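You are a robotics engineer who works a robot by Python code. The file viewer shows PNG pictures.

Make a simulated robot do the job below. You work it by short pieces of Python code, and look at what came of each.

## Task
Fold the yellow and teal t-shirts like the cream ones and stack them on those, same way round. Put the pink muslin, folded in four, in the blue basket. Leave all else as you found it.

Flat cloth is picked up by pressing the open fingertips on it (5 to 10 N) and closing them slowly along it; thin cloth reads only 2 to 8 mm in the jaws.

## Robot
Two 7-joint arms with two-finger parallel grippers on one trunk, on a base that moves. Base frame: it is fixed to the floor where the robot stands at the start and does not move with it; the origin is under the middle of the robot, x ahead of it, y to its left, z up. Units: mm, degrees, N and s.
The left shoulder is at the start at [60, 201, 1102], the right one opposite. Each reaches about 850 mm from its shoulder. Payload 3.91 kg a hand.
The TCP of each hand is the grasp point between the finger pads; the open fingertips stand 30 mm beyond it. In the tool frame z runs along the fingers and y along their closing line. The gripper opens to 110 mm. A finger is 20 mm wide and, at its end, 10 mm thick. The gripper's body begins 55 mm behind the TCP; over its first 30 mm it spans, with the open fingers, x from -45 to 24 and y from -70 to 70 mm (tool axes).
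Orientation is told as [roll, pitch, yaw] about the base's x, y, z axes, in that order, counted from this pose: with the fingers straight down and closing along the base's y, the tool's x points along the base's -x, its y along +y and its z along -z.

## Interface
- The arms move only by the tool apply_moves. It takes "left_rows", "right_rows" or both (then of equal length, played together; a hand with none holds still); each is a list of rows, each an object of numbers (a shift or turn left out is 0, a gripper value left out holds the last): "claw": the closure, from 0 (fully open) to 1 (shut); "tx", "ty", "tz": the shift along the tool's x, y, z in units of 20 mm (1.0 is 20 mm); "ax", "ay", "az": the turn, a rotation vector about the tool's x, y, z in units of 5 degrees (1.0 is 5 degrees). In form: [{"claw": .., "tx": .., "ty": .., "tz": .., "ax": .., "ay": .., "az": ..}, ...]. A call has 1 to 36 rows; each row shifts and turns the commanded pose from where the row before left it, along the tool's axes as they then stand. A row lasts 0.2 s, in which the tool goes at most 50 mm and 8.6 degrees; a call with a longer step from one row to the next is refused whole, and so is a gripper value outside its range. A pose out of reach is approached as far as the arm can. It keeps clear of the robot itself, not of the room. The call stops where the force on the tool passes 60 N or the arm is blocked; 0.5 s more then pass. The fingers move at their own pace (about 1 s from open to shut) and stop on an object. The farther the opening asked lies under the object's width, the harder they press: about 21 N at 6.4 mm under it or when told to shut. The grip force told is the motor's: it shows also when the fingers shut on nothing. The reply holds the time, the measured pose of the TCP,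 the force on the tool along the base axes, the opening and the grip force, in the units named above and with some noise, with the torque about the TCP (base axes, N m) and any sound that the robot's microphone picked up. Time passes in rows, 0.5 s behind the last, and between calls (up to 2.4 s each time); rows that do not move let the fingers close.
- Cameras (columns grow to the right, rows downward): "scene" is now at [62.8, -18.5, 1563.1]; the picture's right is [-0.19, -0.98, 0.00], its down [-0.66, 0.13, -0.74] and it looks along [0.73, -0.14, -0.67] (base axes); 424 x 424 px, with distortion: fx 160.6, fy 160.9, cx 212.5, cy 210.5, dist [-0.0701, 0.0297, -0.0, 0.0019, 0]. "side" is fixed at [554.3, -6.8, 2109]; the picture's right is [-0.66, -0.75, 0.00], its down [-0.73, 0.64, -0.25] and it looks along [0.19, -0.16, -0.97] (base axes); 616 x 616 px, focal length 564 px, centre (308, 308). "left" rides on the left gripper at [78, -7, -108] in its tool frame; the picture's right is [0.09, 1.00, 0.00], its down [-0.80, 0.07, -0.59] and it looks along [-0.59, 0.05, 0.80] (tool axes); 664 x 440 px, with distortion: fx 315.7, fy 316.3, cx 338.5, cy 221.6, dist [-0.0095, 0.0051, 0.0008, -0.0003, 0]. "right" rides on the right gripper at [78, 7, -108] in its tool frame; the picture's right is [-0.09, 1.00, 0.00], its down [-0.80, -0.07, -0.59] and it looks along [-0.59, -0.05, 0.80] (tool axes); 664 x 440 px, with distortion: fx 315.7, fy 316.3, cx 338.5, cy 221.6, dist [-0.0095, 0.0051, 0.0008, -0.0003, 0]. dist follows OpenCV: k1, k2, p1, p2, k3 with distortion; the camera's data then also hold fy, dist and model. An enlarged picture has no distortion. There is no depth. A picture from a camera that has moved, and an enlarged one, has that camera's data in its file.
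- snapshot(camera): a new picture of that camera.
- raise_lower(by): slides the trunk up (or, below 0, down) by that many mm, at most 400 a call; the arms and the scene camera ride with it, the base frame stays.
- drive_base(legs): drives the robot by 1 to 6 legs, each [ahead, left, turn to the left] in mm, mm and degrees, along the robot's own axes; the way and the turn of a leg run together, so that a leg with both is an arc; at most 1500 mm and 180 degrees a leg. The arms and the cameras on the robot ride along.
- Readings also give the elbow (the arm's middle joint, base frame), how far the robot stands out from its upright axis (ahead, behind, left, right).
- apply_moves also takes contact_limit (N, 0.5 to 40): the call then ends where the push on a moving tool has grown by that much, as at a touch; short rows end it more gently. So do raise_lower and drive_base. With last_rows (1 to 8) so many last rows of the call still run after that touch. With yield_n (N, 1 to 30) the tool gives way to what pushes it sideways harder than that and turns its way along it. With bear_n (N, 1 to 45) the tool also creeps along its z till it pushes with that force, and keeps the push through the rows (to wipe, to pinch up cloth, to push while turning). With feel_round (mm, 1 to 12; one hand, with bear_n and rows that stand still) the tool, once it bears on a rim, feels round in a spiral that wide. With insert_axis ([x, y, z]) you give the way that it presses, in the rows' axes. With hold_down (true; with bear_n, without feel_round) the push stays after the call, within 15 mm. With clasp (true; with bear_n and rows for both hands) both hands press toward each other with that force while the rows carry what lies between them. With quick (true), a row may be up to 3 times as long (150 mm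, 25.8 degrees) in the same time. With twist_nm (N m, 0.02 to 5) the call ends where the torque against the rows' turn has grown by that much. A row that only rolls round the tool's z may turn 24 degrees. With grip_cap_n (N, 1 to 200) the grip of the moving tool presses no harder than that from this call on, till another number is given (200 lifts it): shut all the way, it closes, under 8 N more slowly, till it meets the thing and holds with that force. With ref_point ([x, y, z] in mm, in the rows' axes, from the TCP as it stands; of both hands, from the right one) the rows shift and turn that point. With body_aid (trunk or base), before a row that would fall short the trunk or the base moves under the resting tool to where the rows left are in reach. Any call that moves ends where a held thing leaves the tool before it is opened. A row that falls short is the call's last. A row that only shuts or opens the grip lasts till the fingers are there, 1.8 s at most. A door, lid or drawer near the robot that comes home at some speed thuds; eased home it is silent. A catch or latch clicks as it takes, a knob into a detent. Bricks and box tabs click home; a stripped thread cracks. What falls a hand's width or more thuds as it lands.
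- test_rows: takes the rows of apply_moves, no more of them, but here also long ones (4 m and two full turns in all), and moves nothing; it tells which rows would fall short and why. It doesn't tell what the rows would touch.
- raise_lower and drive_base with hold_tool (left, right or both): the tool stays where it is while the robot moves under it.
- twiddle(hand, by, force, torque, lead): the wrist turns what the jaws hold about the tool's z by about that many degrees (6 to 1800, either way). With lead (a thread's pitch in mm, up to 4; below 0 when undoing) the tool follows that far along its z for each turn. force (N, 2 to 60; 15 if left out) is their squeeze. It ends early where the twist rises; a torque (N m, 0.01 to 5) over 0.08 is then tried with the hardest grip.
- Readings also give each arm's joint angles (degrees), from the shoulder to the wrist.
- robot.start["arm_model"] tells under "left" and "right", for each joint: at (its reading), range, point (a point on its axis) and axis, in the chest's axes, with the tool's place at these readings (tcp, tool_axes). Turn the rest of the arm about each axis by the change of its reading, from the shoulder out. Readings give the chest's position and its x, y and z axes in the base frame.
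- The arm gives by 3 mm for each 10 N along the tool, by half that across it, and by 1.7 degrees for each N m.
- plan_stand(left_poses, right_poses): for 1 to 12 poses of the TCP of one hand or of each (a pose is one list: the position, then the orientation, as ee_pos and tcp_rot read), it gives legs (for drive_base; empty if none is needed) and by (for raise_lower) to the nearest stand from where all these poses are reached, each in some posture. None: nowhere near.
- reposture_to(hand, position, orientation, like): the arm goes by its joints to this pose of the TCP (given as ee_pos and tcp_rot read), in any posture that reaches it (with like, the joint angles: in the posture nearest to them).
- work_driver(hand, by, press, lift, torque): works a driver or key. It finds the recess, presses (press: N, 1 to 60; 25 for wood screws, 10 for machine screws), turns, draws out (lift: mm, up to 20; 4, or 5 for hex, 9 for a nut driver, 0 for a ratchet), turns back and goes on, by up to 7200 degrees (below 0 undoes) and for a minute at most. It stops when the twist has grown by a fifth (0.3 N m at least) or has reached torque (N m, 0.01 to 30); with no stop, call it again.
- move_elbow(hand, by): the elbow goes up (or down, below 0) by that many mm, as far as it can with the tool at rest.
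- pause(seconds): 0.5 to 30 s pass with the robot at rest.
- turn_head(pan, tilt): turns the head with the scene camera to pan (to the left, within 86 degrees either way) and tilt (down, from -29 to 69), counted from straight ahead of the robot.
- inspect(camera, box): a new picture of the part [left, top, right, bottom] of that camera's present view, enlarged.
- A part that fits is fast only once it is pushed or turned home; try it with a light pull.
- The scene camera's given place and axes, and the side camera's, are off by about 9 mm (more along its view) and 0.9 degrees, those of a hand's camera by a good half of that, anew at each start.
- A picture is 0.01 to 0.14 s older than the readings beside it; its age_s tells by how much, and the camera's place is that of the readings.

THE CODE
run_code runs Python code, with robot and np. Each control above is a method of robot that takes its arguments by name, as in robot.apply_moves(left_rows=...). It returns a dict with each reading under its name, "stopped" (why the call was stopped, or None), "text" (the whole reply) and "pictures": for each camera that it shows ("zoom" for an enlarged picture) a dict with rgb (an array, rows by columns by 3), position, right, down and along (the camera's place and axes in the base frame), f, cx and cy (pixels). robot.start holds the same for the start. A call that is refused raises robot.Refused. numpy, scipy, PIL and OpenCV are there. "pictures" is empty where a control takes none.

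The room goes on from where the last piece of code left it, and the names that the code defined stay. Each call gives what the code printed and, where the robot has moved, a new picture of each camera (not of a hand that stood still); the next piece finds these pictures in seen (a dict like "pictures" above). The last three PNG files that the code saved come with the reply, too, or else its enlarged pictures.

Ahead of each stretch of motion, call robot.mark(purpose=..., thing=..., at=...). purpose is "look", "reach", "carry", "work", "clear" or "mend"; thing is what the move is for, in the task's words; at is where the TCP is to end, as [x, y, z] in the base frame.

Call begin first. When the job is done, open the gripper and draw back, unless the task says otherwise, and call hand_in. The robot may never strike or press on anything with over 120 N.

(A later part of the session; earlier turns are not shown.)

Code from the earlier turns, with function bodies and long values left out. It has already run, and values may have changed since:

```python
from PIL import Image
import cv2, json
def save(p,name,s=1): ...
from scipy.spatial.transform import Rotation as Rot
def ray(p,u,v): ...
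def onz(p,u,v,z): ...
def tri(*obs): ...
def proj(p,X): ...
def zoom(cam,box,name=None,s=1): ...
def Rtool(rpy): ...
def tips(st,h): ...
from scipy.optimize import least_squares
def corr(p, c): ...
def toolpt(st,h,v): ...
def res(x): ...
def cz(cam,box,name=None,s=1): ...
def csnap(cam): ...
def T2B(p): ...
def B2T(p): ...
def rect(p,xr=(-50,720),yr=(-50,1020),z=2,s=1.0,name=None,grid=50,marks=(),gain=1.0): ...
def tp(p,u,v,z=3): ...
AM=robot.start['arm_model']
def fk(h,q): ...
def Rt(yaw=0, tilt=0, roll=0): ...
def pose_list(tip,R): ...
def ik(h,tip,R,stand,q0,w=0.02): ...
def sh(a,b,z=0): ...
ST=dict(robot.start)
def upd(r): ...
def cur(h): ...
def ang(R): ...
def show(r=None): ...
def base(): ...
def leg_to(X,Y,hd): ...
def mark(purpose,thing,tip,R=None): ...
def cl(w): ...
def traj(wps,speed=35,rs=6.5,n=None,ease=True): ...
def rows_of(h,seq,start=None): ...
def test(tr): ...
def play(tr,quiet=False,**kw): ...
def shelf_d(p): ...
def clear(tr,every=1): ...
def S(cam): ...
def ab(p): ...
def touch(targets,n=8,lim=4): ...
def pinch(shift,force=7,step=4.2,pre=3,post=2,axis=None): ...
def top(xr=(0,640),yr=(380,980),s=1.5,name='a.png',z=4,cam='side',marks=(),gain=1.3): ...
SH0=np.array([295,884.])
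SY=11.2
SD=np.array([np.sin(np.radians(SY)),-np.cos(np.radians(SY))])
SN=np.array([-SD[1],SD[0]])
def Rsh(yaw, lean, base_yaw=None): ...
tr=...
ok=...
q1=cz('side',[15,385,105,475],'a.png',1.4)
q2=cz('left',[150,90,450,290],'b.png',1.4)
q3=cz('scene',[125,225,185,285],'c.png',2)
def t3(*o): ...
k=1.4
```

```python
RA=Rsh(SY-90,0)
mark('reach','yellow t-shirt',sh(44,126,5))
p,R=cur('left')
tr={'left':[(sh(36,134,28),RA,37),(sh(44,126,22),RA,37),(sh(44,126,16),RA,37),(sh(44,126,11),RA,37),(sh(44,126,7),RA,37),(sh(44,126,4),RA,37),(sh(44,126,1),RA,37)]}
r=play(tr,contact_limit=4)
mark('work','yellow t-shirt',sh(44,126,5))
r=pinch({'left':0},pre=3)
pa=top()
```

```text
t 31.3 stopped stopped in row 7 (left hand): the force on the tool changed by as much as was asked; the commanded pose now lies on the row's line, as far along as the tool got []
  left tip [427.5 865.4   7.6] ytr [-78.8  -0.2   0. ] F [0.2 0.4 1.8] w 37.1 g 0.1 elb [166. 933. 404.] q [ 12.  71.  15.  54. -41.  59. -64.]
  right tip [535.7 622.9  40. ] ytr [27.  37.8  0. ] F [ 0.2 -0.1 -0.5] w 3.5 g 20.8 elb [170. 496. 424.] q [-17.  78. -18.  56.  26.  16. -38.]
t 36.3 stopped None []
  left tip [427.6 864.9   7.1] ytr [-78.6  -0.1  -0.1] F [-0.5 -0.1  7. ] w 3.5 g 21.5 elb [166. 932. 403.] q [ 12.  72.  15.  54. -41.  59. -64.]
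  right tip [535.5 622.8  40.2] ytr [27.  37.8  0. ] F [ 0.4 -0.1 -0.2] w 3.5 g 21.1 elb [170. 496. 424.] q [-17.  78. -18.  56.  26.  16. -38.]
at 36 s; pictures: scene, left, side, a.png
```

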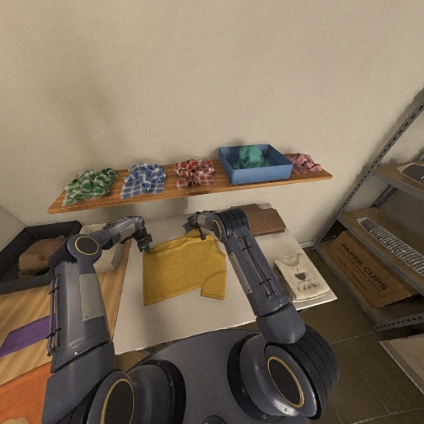

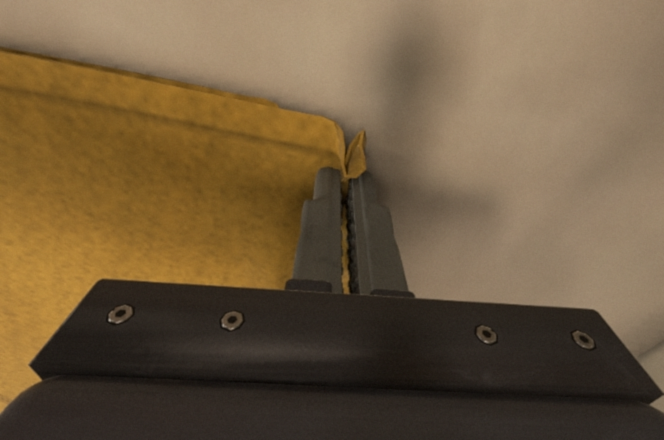

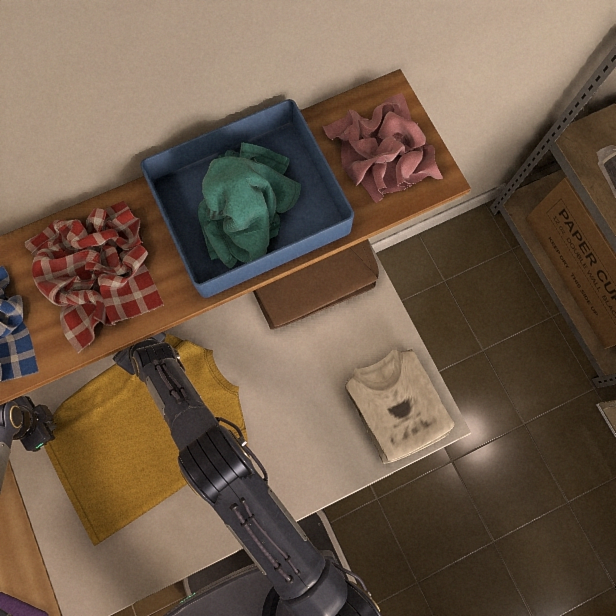

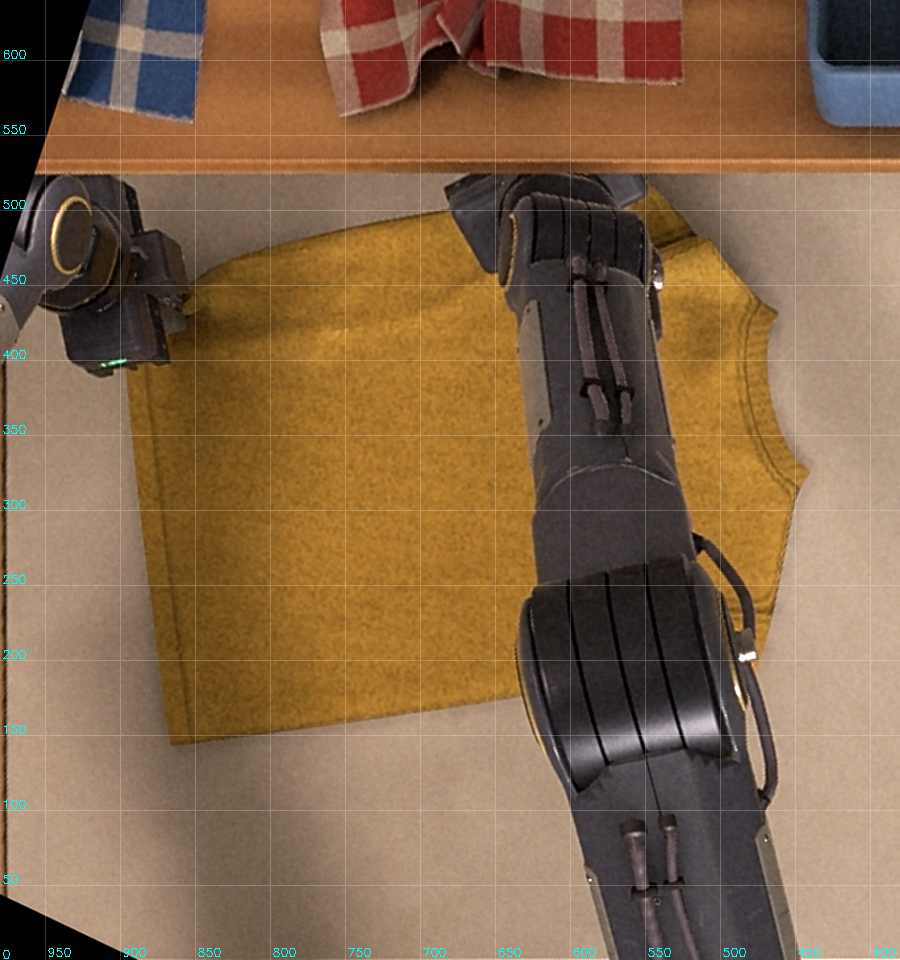

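```python
def setshirt(o,deg):
    global SH0,SY,SD,SN
    SH0=np.array(o,float);SY=deg;SD=np.array([np.sin(np.radians(SY)),-np.cos(np.radians(SY))]);SN=np.array([-SD[1],SD[0]])
setshirt((309.7,886.9),9.0)
print(ab(cur('left')[0]),ab(cur('right')[0]))
wl=[(sh(40,106,24),Rsh(SY-90,10)),(sh(40,90,36),Rsh(SY-90,26)),(sh(40,74,36),Rsh(SY-90,38)),(sh(40,62,26),Rsh(SY-90,46))]
wr=[(sh(298,150,78),Rt(SY+12,41)),(sh(300,104,108),Rt(SY+4,43)),(sh(302,56,84),Rt(SY-5,44)),(sh(304,12,28),Rt(SY-12,44))]
tr=traj({'left':wl,'right':wr},speed=20)
ok=test(tr);clear(tr)
if ok:
    mark('work','yellow t-shirt',*wr[-1]);r=play(tr)
    pa=top();pb=top(cam='scene',name='b.png')
```

```text
[ 40.2 113. ] [296.2 181.7]
14 rows: every row is in reach
left wrist-shelf 110 forearm-shelf 97 ik err 0.0 q end [-36.  82. -57. 107. -17. -35. -33.] elbow [120. 664. 437.] wrist [210. 831. 189.]
right wrist-shelf 120 forearm-shelf 110 ik err 0.0 q end [-34.  71. -20. 101.  43. -28. -17.] elbow [113. 558. 492.] wrist [206. 597. 197.]
wrist-wrist 234 elbows 119
t 40.0 stopped None []
  left tip [376.8 856.8  22.9] ytr [-81.2  -0.   46. ] F [ 0.1 -0.2  0.1] w 3.1 g 21.0 elb [130. 685. 452.] q [-33.  78. -52. 108. -12. -35. -43.]
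  right tip [368.7 588.   28.5] ytr [-3.3 43.9  0.4] F [ 0.4  0.1 -0.4] w 3.5 g 20.9 elb [118. 553. 496.] q [-34.  70. -19. 102.  42. -30. -17.]
at 40 s; pictures: scene, right, left, side, a.png, b.png
```

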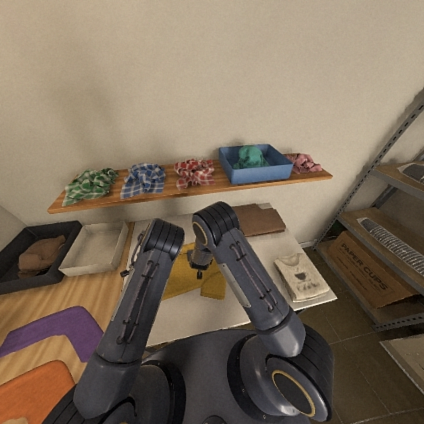

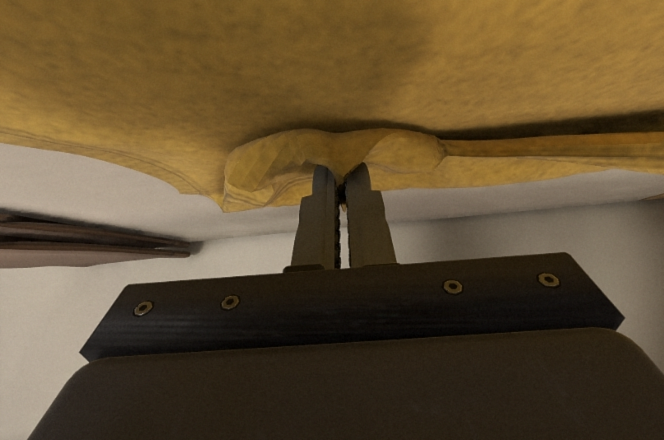

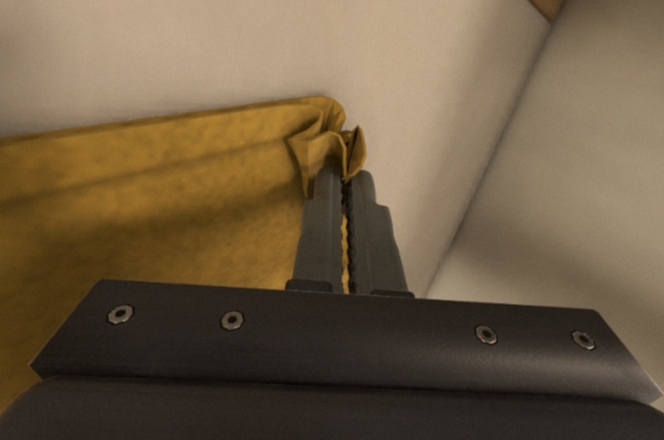

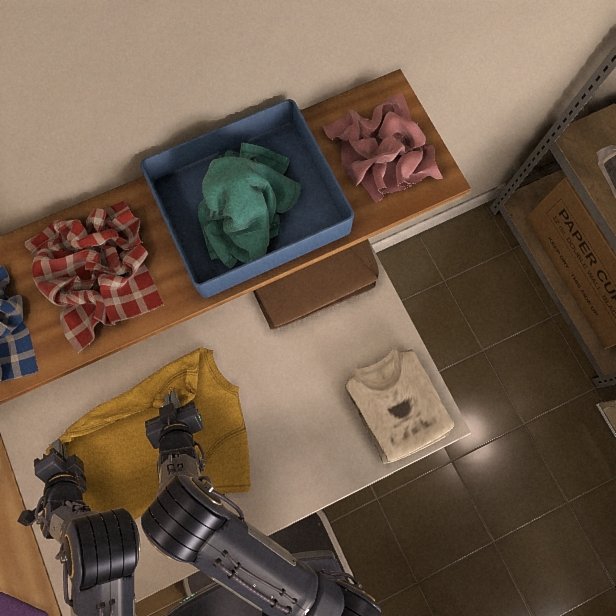

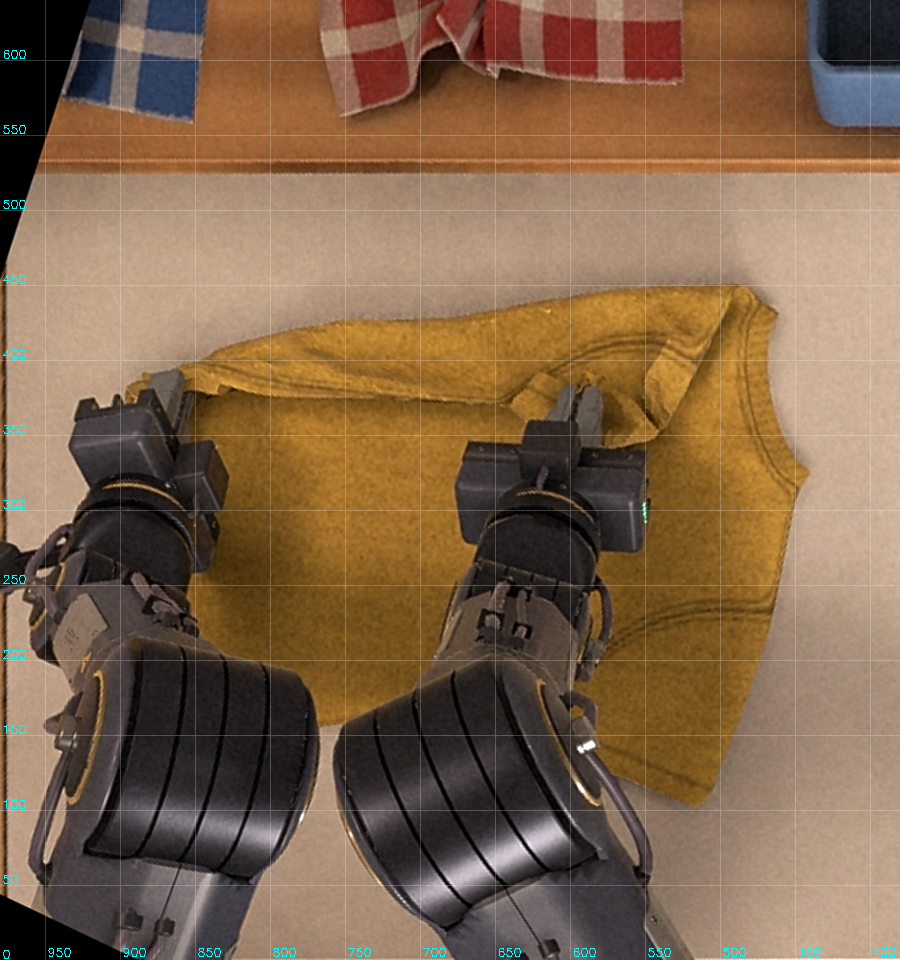

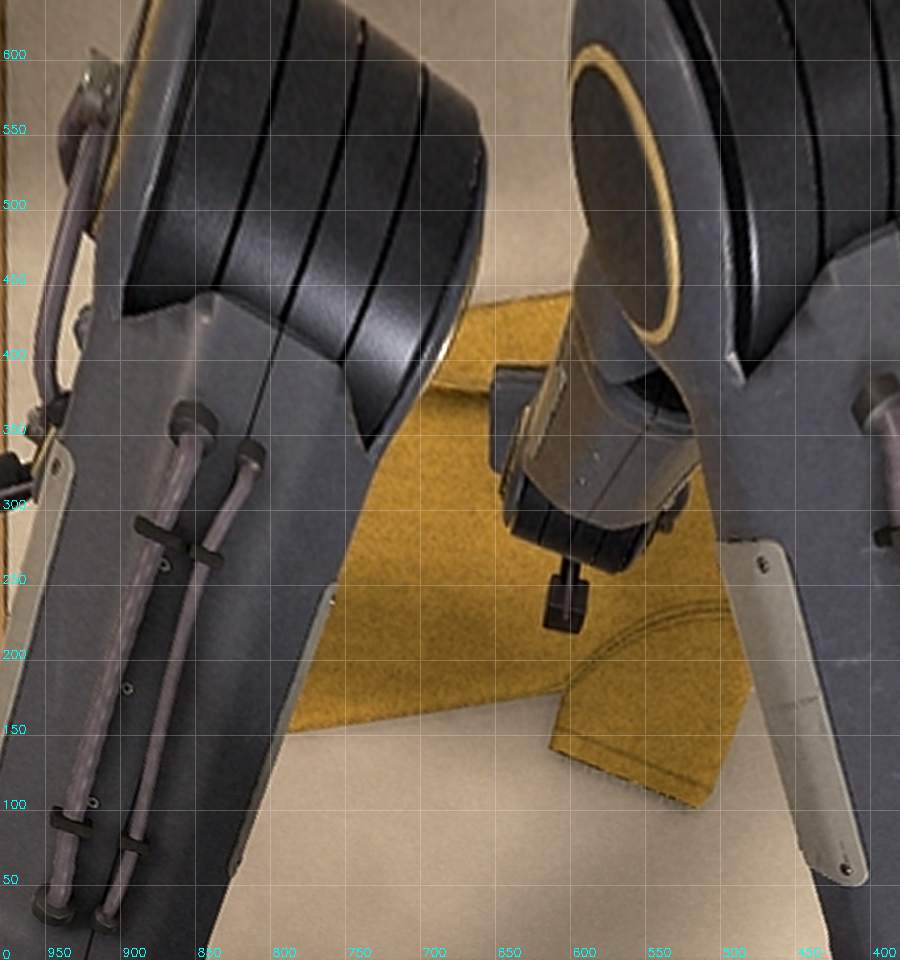

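```python
def release(hs,w=26,up=4):
    out={}
    for h in hs:
        p,R=cur(h);out[h]=[(p,R,w*.5),(p+[0,0,up*.5],R,w),(p+[0,0,up],R,w),(p+[0,0,up]-R[:,2]*6,R,w)]
    return out
def cat(a,b): return {h:a[h]+b[h] for h in a}
pl,Rl=cur('left');pr,Rr2=cur('right')
t1=release(['left','right'],24,6)
t2=traj({'left':[(pl-Rl[:,2]*40+[0,0,15],Rl,24),(sh(35,-60,110),Rsh(SY-60,0),40)],'right':[(pr-Rr2[:,2]*40+[0,0,15],Rr2,24),(sh(315,-120,110),Rt(SY-15,10),45)]},speed=32,rs=7.5)
t2={h:s[1:] for h,s in t2.items()}
tr=cat(t1,t2)
ok=test(tr);clear(tr)
if ok:
    mark('clear','yellow t-shirt',sh(315,-120,110));r=play(tr)
    pa=top();pb=top(cam='scene',name='b.png')
```

```text
14 rows: every row is in reach
left wrist-shelf 162 forearm-shelf 162 ik err 0.0 q end [-17.  41. -23. 102.  -8.  39. -46.] elbow [ 60. 859. 587.] wrist [256. 843. 345.]
right wrist-shelf 218 forearm-shelf 218 ik err 0.0 q end [-62.  62. -58. 110.  48.  35. -13.] elbow [-10. 623. 564.] wrist [200. 561. 341.]
wrist-wrist 225 elbows 140
t 43.7 stopped None []
  left tip [255.2 843.3 109.3] ytr [-51.    0.2   0.2] F [ 0.1  0.1 -0.1] w 40.2 g 0.2 elb [ 60. 872. 590.] q [-14.  39. -20. 104. -13.  38. -42.]
  right tip [240.3 557.9 110.3] ytr [-5.9 10.1 -0.1] F [ 0.3  0.1 -0.2] w 44.9 g 0.1 elb [-20. 648. 549.] q [-66.  66. -63. 111.  57.  39. -19.]
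at 44 s; pictures: scene, right, left, side, a.png, b.png
```

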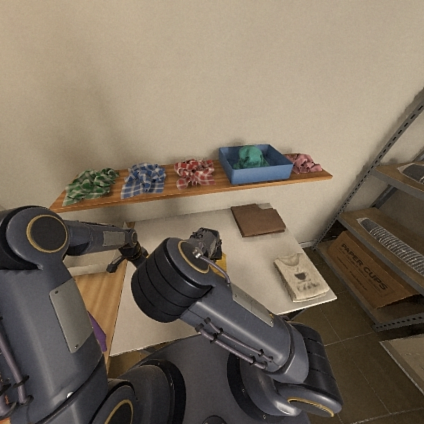

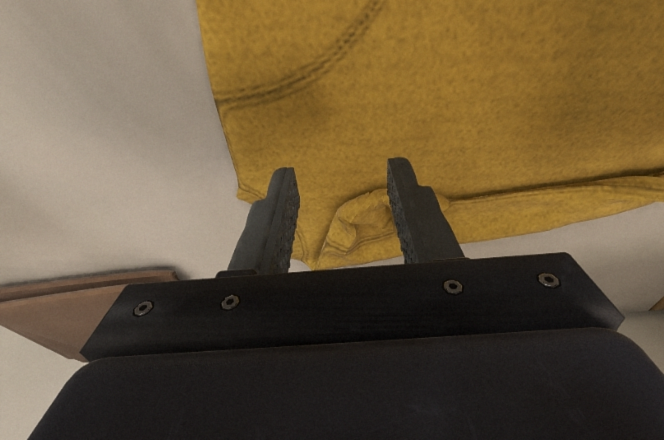

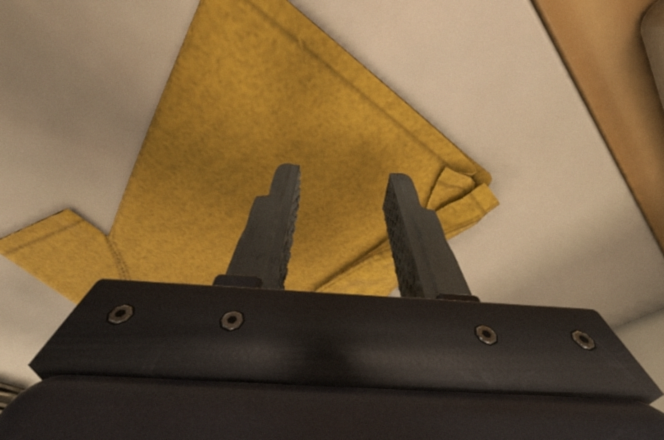

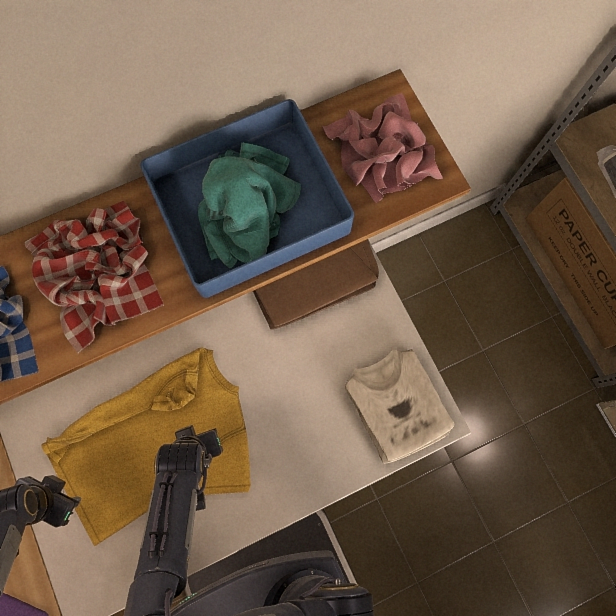

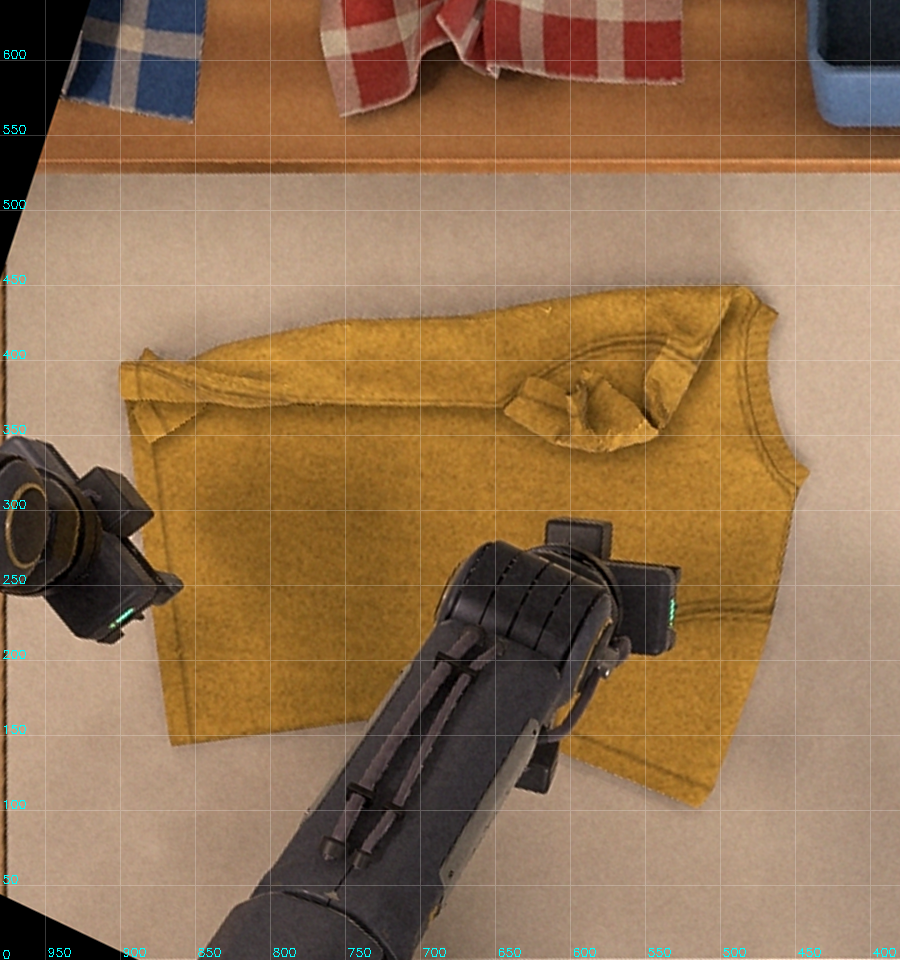

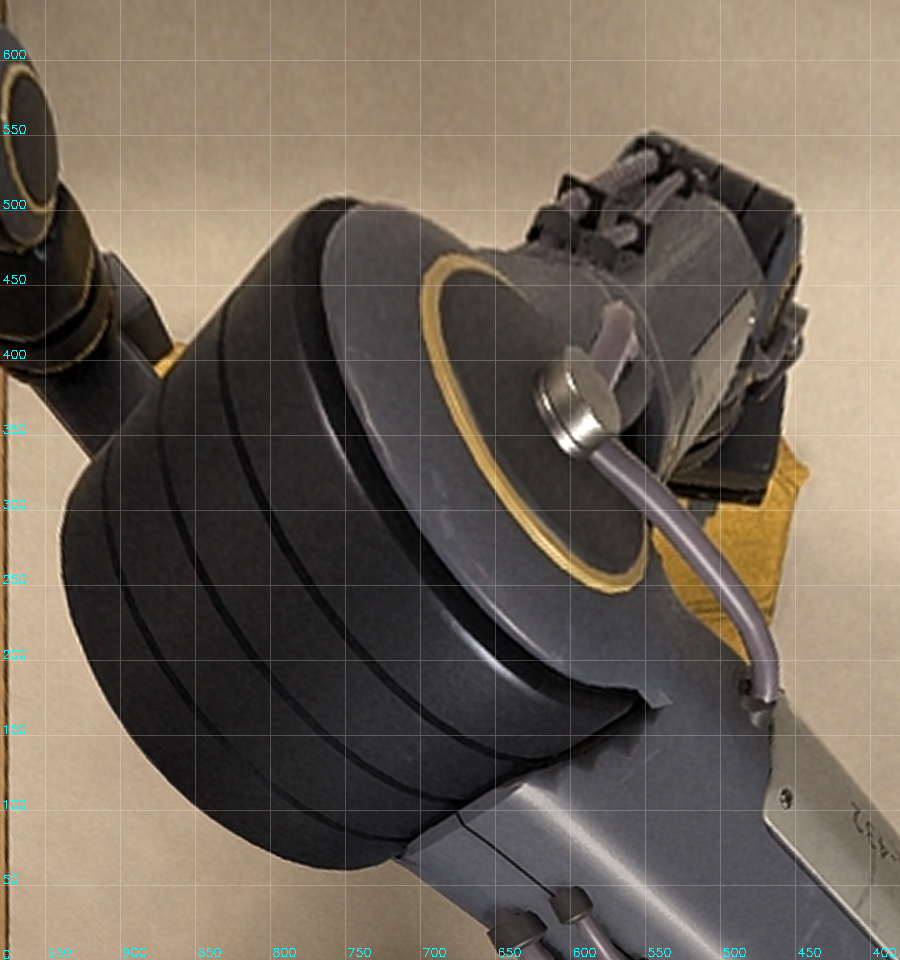

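```python
q1=cz('side',[130,335,240,445],'a.png',1.4);q2=cz('right',[280,150,520,290],'b.png',1.4);q3=cz('left',[380,130,540,260],'c.png',1.4)
```

```text
at 44 s; pictures: a.png, b.png, c.png
```

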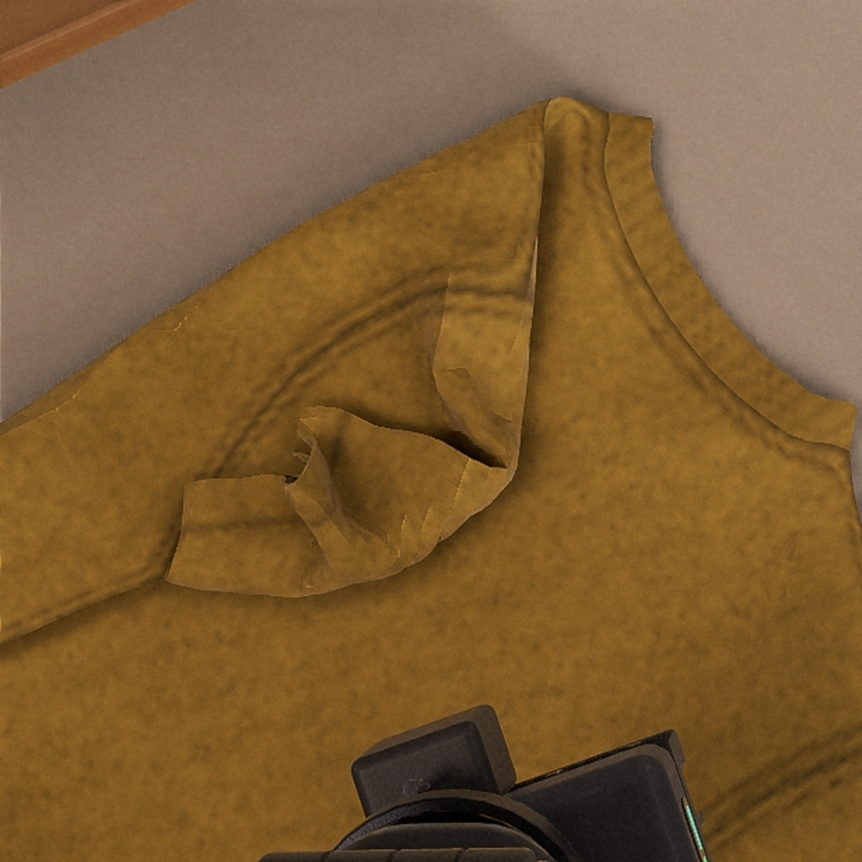

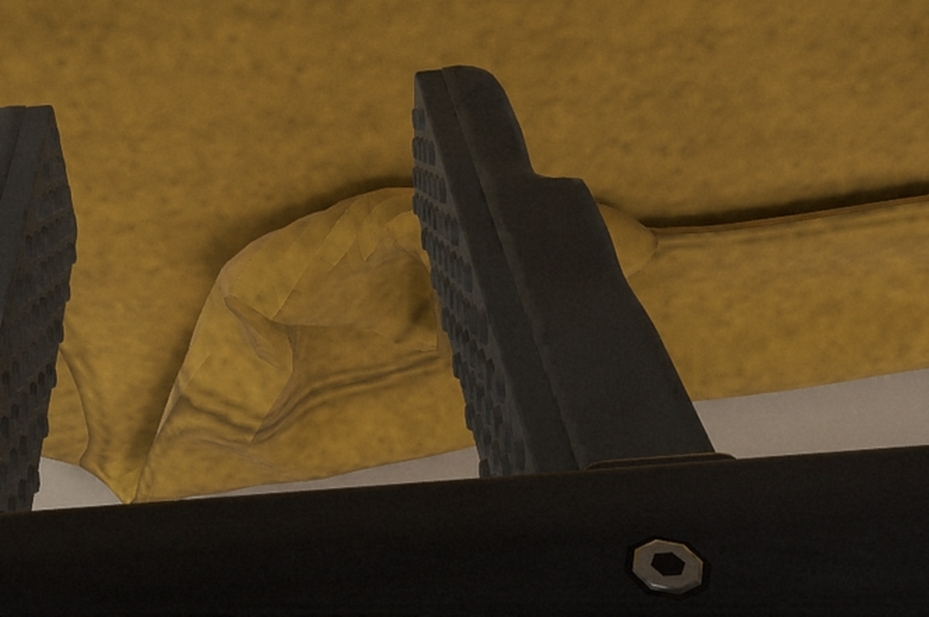

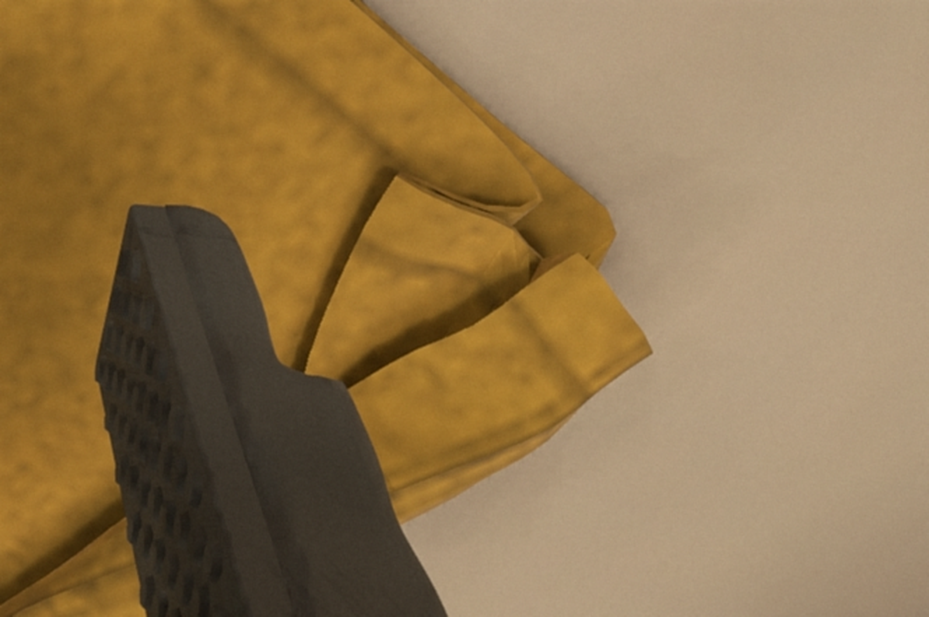

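```python
def swivel(h,pts):
    s,e,w=pts[1],pts[3],pts[5];u=(w-s)/np.linalg.norm(w-s);up=np.array([0,0,1.]);up=up-u*(up@u);up/=np.linalg.norm(up)
    side=np.cross(up,u)*(1 if h=='left' else -1);v=e-s;return np.degrees(np.arctan2(v@side,v@up))
def iks(h,tip,R,sw,q0=None,stand=None):
    stand=base() if stand is None else stand
    Rc=Rot.from_euler('z',stand[2],degrees=True).as_matrix();c_=np.array([stand[0],stand[1],stand[3]])
    tcp=np.array(tip)-30*R[:,2];pt=Rc.T@(tcp-c_);Rr_=Rc.T@R;rg=np.array(AM[h]['range'])
    q0=np.array(ST[h+'_joint angles']) if q0 is None else np.array(q0,float)
    def f(q):
        p,Rq,pts=fk(h,q);return np.r_[p-pt,np.degrees(Rot.from_matrix(Rq@Rr_.T).as_rotvec())*3,.3*(swivel(h,pts)-sw),.01*(q-q0)]
    s=least_squares(f,np.clip(q0,rg[:,0]+1,rg[:,1]-1),bounds=(rg[:,0],rg[:,1]))
    pts=(Rc@fk(h,s.x)[2].T).T+c_
    return s.x,np.linalg.norm(s.fun[:6]),pts
gR=sh(310.4,-218.3);RR=Rt(SY+90-29);gL=sh(32,-143);RL=Rt(SY-90)
for sw in (0,20,40,60):
    q,e,pts=iks('right',gR+[0,0,40],RR,sw);print(sw,q.round(),round(e,1),pts[3].round(),swivel('right',pts))
print('now',swivel('right',fk('right',ST['right_joint angles'])[2]),swivel('left',fk('left',ST['left_joint angles'])[2]))
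```

```text
0 [-38.  53. -24. 121.   1.  16. -49.] 0.0 [ 61. 514. 574.] -0.19721299096484204
20 [-17.  49.   0. 121. -52.  25.  -2.] 0.0 [ 95. 425. 558.] 19.64007860341945
40 [  4.  53.  25. 121. -74.  41.  13.] 0.0 [119. 343. 510.] 39.7022538218328
60 [ 20.  63.  45. 121. -85.  59.  18.] 0.0 [132. 279. 436.] 59.737382836525576
now -36.544879087476296 7.86088181926921
at 44 s; pictures: none, as the robot has not moved
```

```python
def repo(h,tip,R,sw,q0=None):
    q,e,pts=iks(h,tip,R,sw,q0);pl_=pose_list(tip,R)
    r=upd(robot.reposture_to(hand=h,position=pl_[:3],orientation=pl_[3:],like=[float(x) for x in q]));show(r);return r
mark('reach','yellow t-shirt',gR+[0,0,6])
repo('right',gR+[0,0,75],RR,28)
tr=traj({'left':[(gL+[0,0,22],RL,36)],'right':[(gR+[0,0,22],RR,36)]},speed=35)
if test(tr): r=play(tr)
pa=top(marks=[gL,gR])
```

```text
t 46.7 stopped None []
  left tip [255.5 842.8 109.4] ytr [-51.1   0.2   0.3] F [ 0.   0.  -0.2] w 40.2 g 0.0 elb [ 60. 872. 590.] q [-14.  39. -20. 104. -13.  38. -42.]
  right tip [143.  545.9  75.7] ytr [70.1 -0.   0.1] F [ 0.   0.3 -0.4] w 44.9 g 0.2 elb [ 82. 383. 571.] q [-10.  43.  11. 123. -54.  34.  -0.]
7 rows: every row is in reach
t 48.5 stopped None []
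  left tip [173.3 832.9  21.9] ytr [-80.7   0.1  -0.3] F [0.4 0.2 0.2] w 36.3 g 0.0 elb [ 96. 867. 559.] q [-11.  47. -18. 120. -26.  16. -57.]
  right tip [143.  546.3  21.5] ytr [70.1 -0.   0.2] F [ 0.2 -0.   0.2] w 35.9 g 0.1 elb [114. 419. 541.] q [-14.  53.   3. 122. -63.  25.   8.]
at 48 s; pictures: scene, right, left, side, a.png
```

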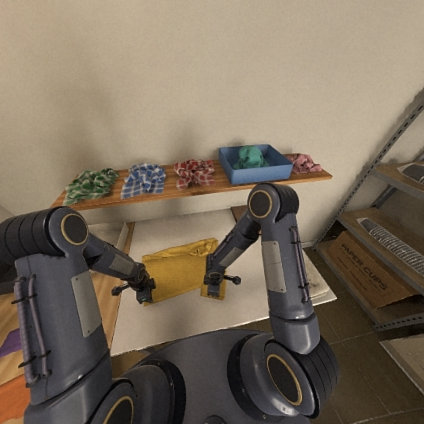

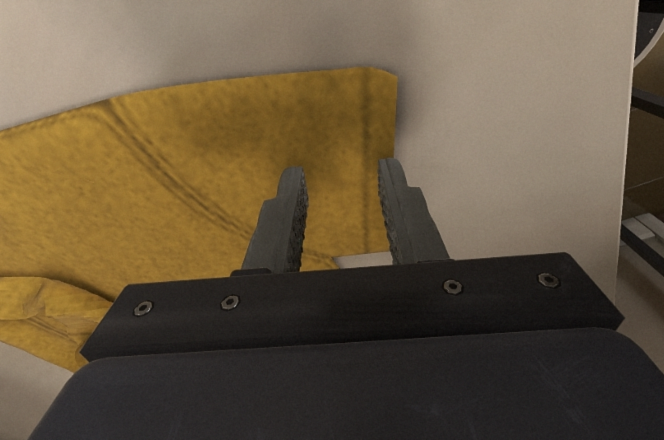

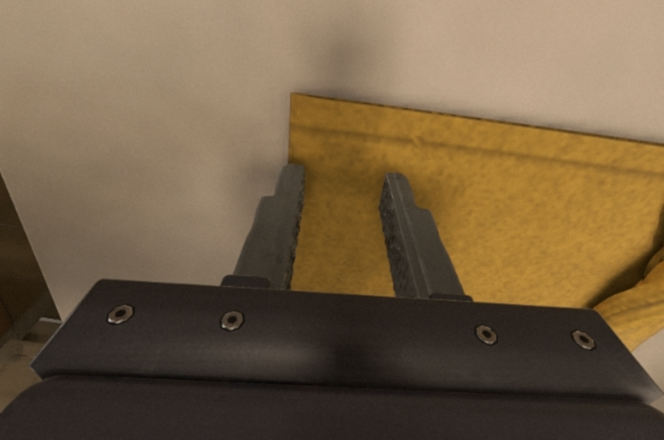

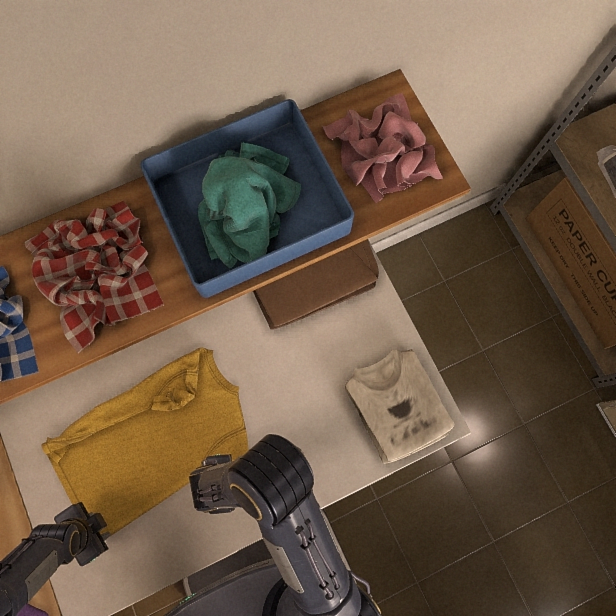

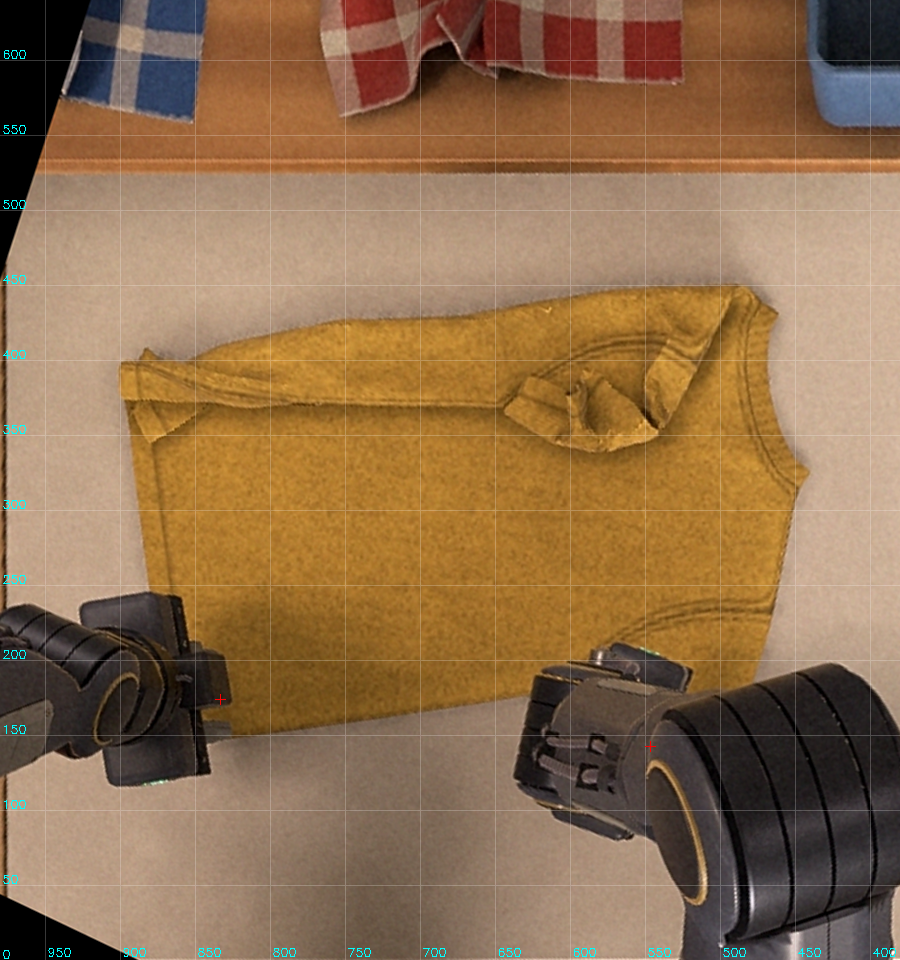

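```python
def foot(h,tip,R,w,p=None,name='a.png',s=1.5):
    p=p or csnap(h);im=cv2.resize(p['rgb'],None,fx=s,fy=s,interpolation=cv2.INTER_CUBIC);im=np.clip(im*1.25,0,255).astype(np.uint8)
    for sg in(-1,1):
        P=[np.array(tip)+R@np.array([x,sg*(w/2+y),0]) for x,y in((-10,0),(10,0),(10,10),(-10,10))]
        uv=(proj(p,T2B(np.array(P)))*s+(s-1)/2).round().astype(np.int32);cv2.polylines(im,[uv],True,(255,0,0),1)
    Image.fromarray(im).save(name);return p
pl=foot('left',gL+[0,0,6],RL,36,name='a.png');pr=foot('right',gR+[0,0,6],RR,36,name='b.png')
print(ab(tp(pl,291,93,6)),ab(tp(pl,289,160,6)),ab(tp(pr,397,75,6)),ab(tp(pr,394,155,6)))
```

```text
[  -3.9 -171.2] [  28.5 -171.3] [ 333.7 -264.2] [ 299.5 -243.5]
at 48 s; pictures: a.png, b.png
```

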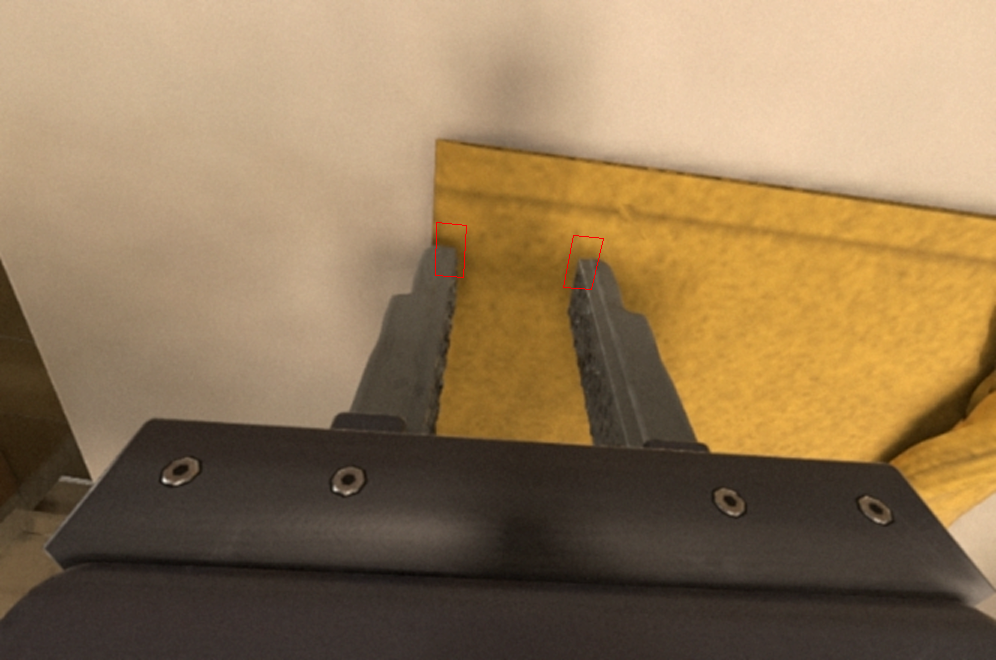

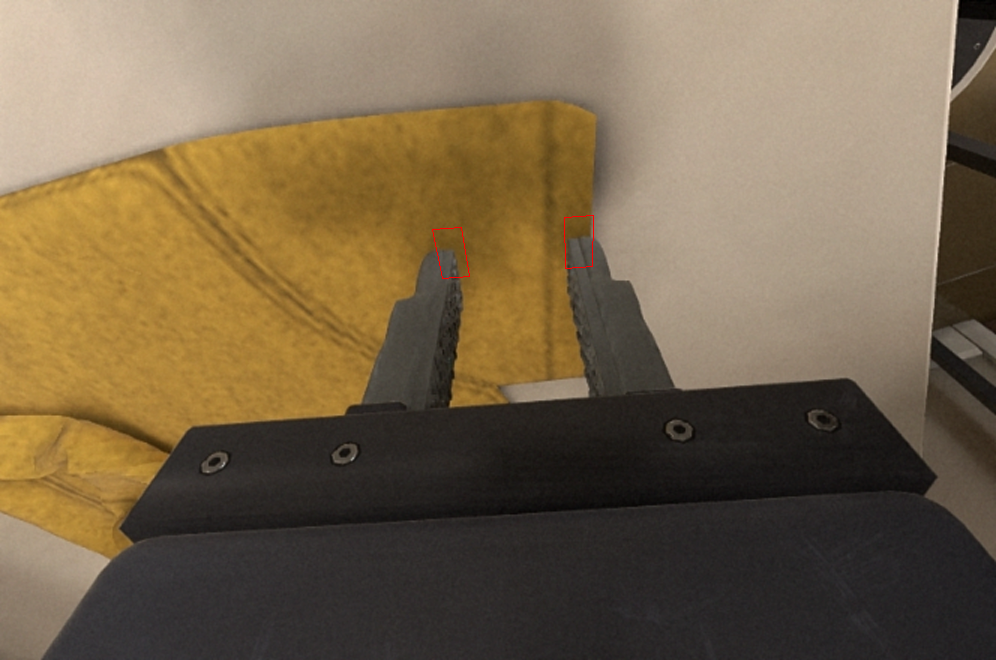

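```python
gL=sh(28,-148);gR=sh(315,-226.6)
mark('reach','yellow t-shirt',gR+[0,0,7])
r=touch({'left':(gL+[0,0,3],RL),'right':(gR+[0,0,3],RR)},n=5)
mark('work','yellow t-shirt',gR+[0,0,7])
r=pinch({'left':1,'right':-1},pre=3)
pa=top()
```

```text
t 50.2 stopped stopped in row 5 (right hand): the force on the tool changed by as much as was asked; the commanded pose now lies on the row's line, as far along as the tool got []
  left tip [167.7 836.3   6.7] ytr [-81.2  -0.2   0.3] F [ 0.3 -0.2  1.2] w 36.3 g 0.0 elb [107. 860. 548.] q [-11.  50. -20. 121. -27.  11. -56.]
  right tip [134.6 540.4   7. ] ytr [69.6  0.1 -0.2] F [0.5 0.8 2.2] w 35.5 g 0.0 elb [118. 436. 537.] q [-17.  55.  -2. 123. -68.  20.  14.]
t 53.6 stopped None []
  left tip [183.3 838.9   6.3] ytr [-81.   -0.2   0.3] F [-1.8 -0.5  8. ] w 4.3 g 20.9 elb [109. 867. 544.] q [ -9.  50. -18. 117. -27.  14. -57.]
  right tip [148.3 535.    6.5] ytr [69.9  0.1 -0.2] F [-1.7  1.1  7. ] w 3.9 g 21.1 elb [122. 422. 532.] q [-13.  55.   0. 121. -66.  22.   9.]
at 54 s; pictures: scene, right, left, side, a.png
```

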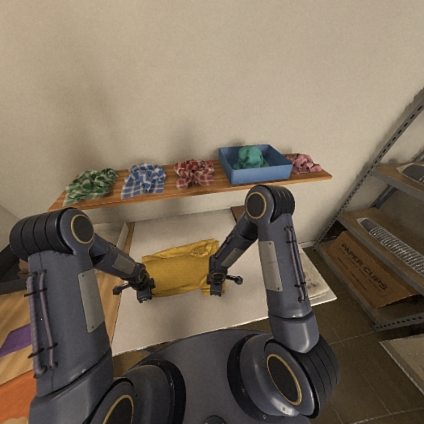

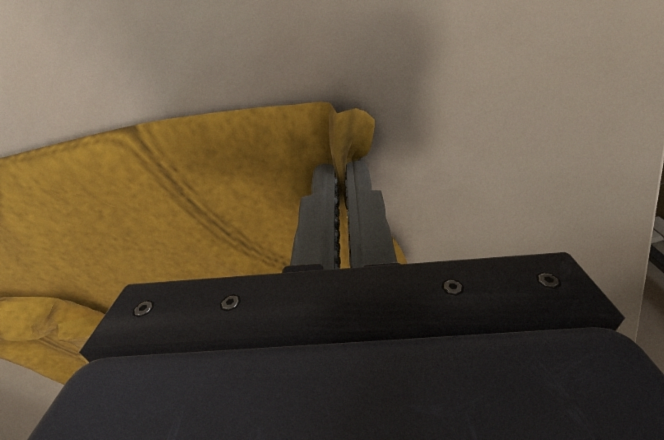

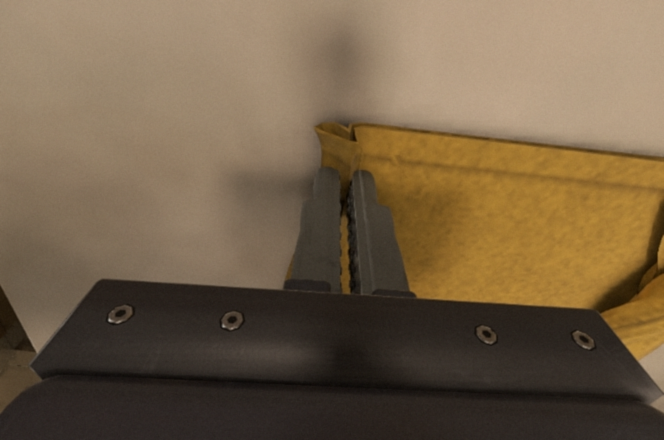

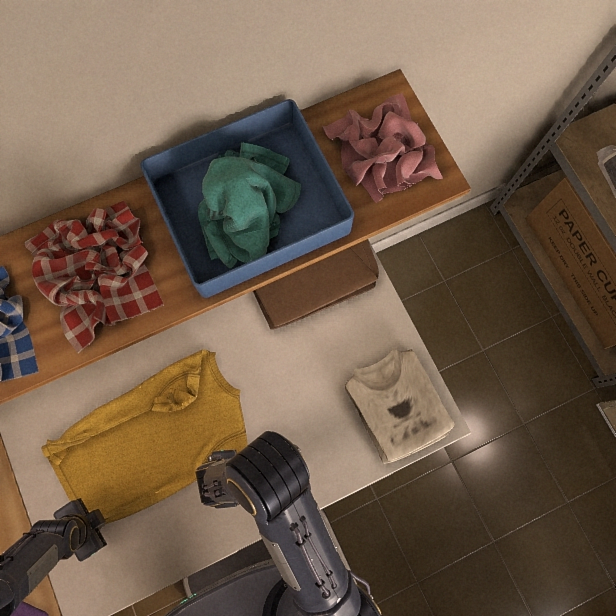

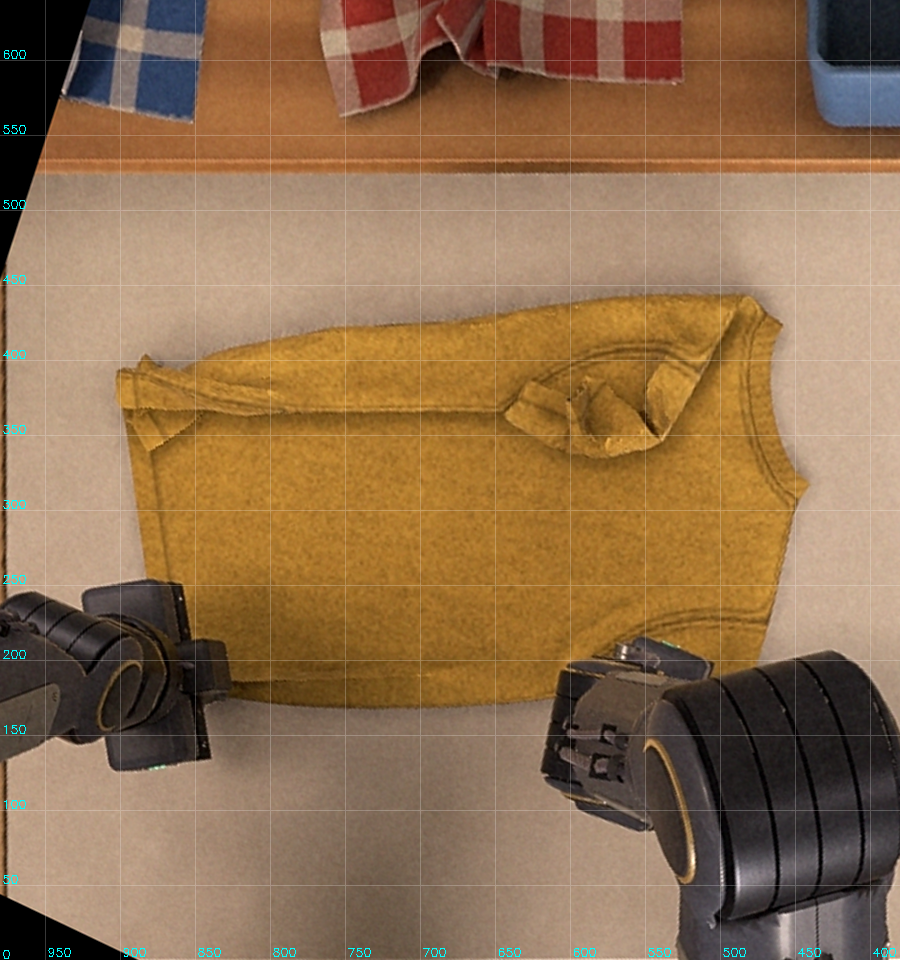

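```python
setshirt((304,888.5),8.7)
print(ab(cur('left')[0]),ab(cur('right')[0]))
wl=[(sh(31,-120,24),Rsh(SY-90,-10)),(sh(31,-104,38),Rsh(SY-90,-25)),(sh(31,-86,38),Rsh(SY-90,-37)),(sh(31,-70,25),Rsh(SY-90,-45))]
wr=[(sh(326,-168,62),Rsh(SY+70,-4)),(sh(325,-108,106),Rsh(SY+86,-10)),(sh(324,-58,84),Rsh(SY+100,-16)),(sh(323,-14,34),Rsh(SY+112,-22))]
tr=traj({'left':wl,'right':wr},speed=20)
ok=test(tr);clear(tr)
if ok:
    mark('work','yellow t-shirt',*wr[-1]);r=play(tr)
    pa=top();pb=top(cam='scene',name='b.png')
```

```text
[  30.7 -126.8] [ 325.9 -207.3]
16 rows: every row is in reach
left wrist-shelf 145 forearm-shelf 130 ik err 0.0 q end [  7.  74.  -4.  57. -11.  92. -78.] elbow [172. 900. 398.] wrist [404. 872. 191.]
right wrist-shelf 74 forearm-shelf 74 ik err 0.0 q end [ -2.  83.  27.  45. -43.  88. -89.] elbow [185. 422. 371.] wrist [426. 580. 252.]
wrist-wrist 299 elbows 465
t 57.3 stopped None []
  left tip [240.2 847.2  22.6] ytr [-81.3   0.3 -45.2] F [0.1 0.  0.4] w 3.9 g 21.4 elb [174. 906. 401.] q [  8.  74.  -2.  59. -12.  91. -78.]
  right tip [340.3 567.   31.6] ytr [119.1   7.8  20.6] F [-0.1  0.5 -0.1] w 3.9 g 20.9 elb [188. 420. 377.] q [ -1.  81.  26.  48. -43.  86. -88.]
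at 59 s; pictures: scene, right, left, side, a.png, b.png
```

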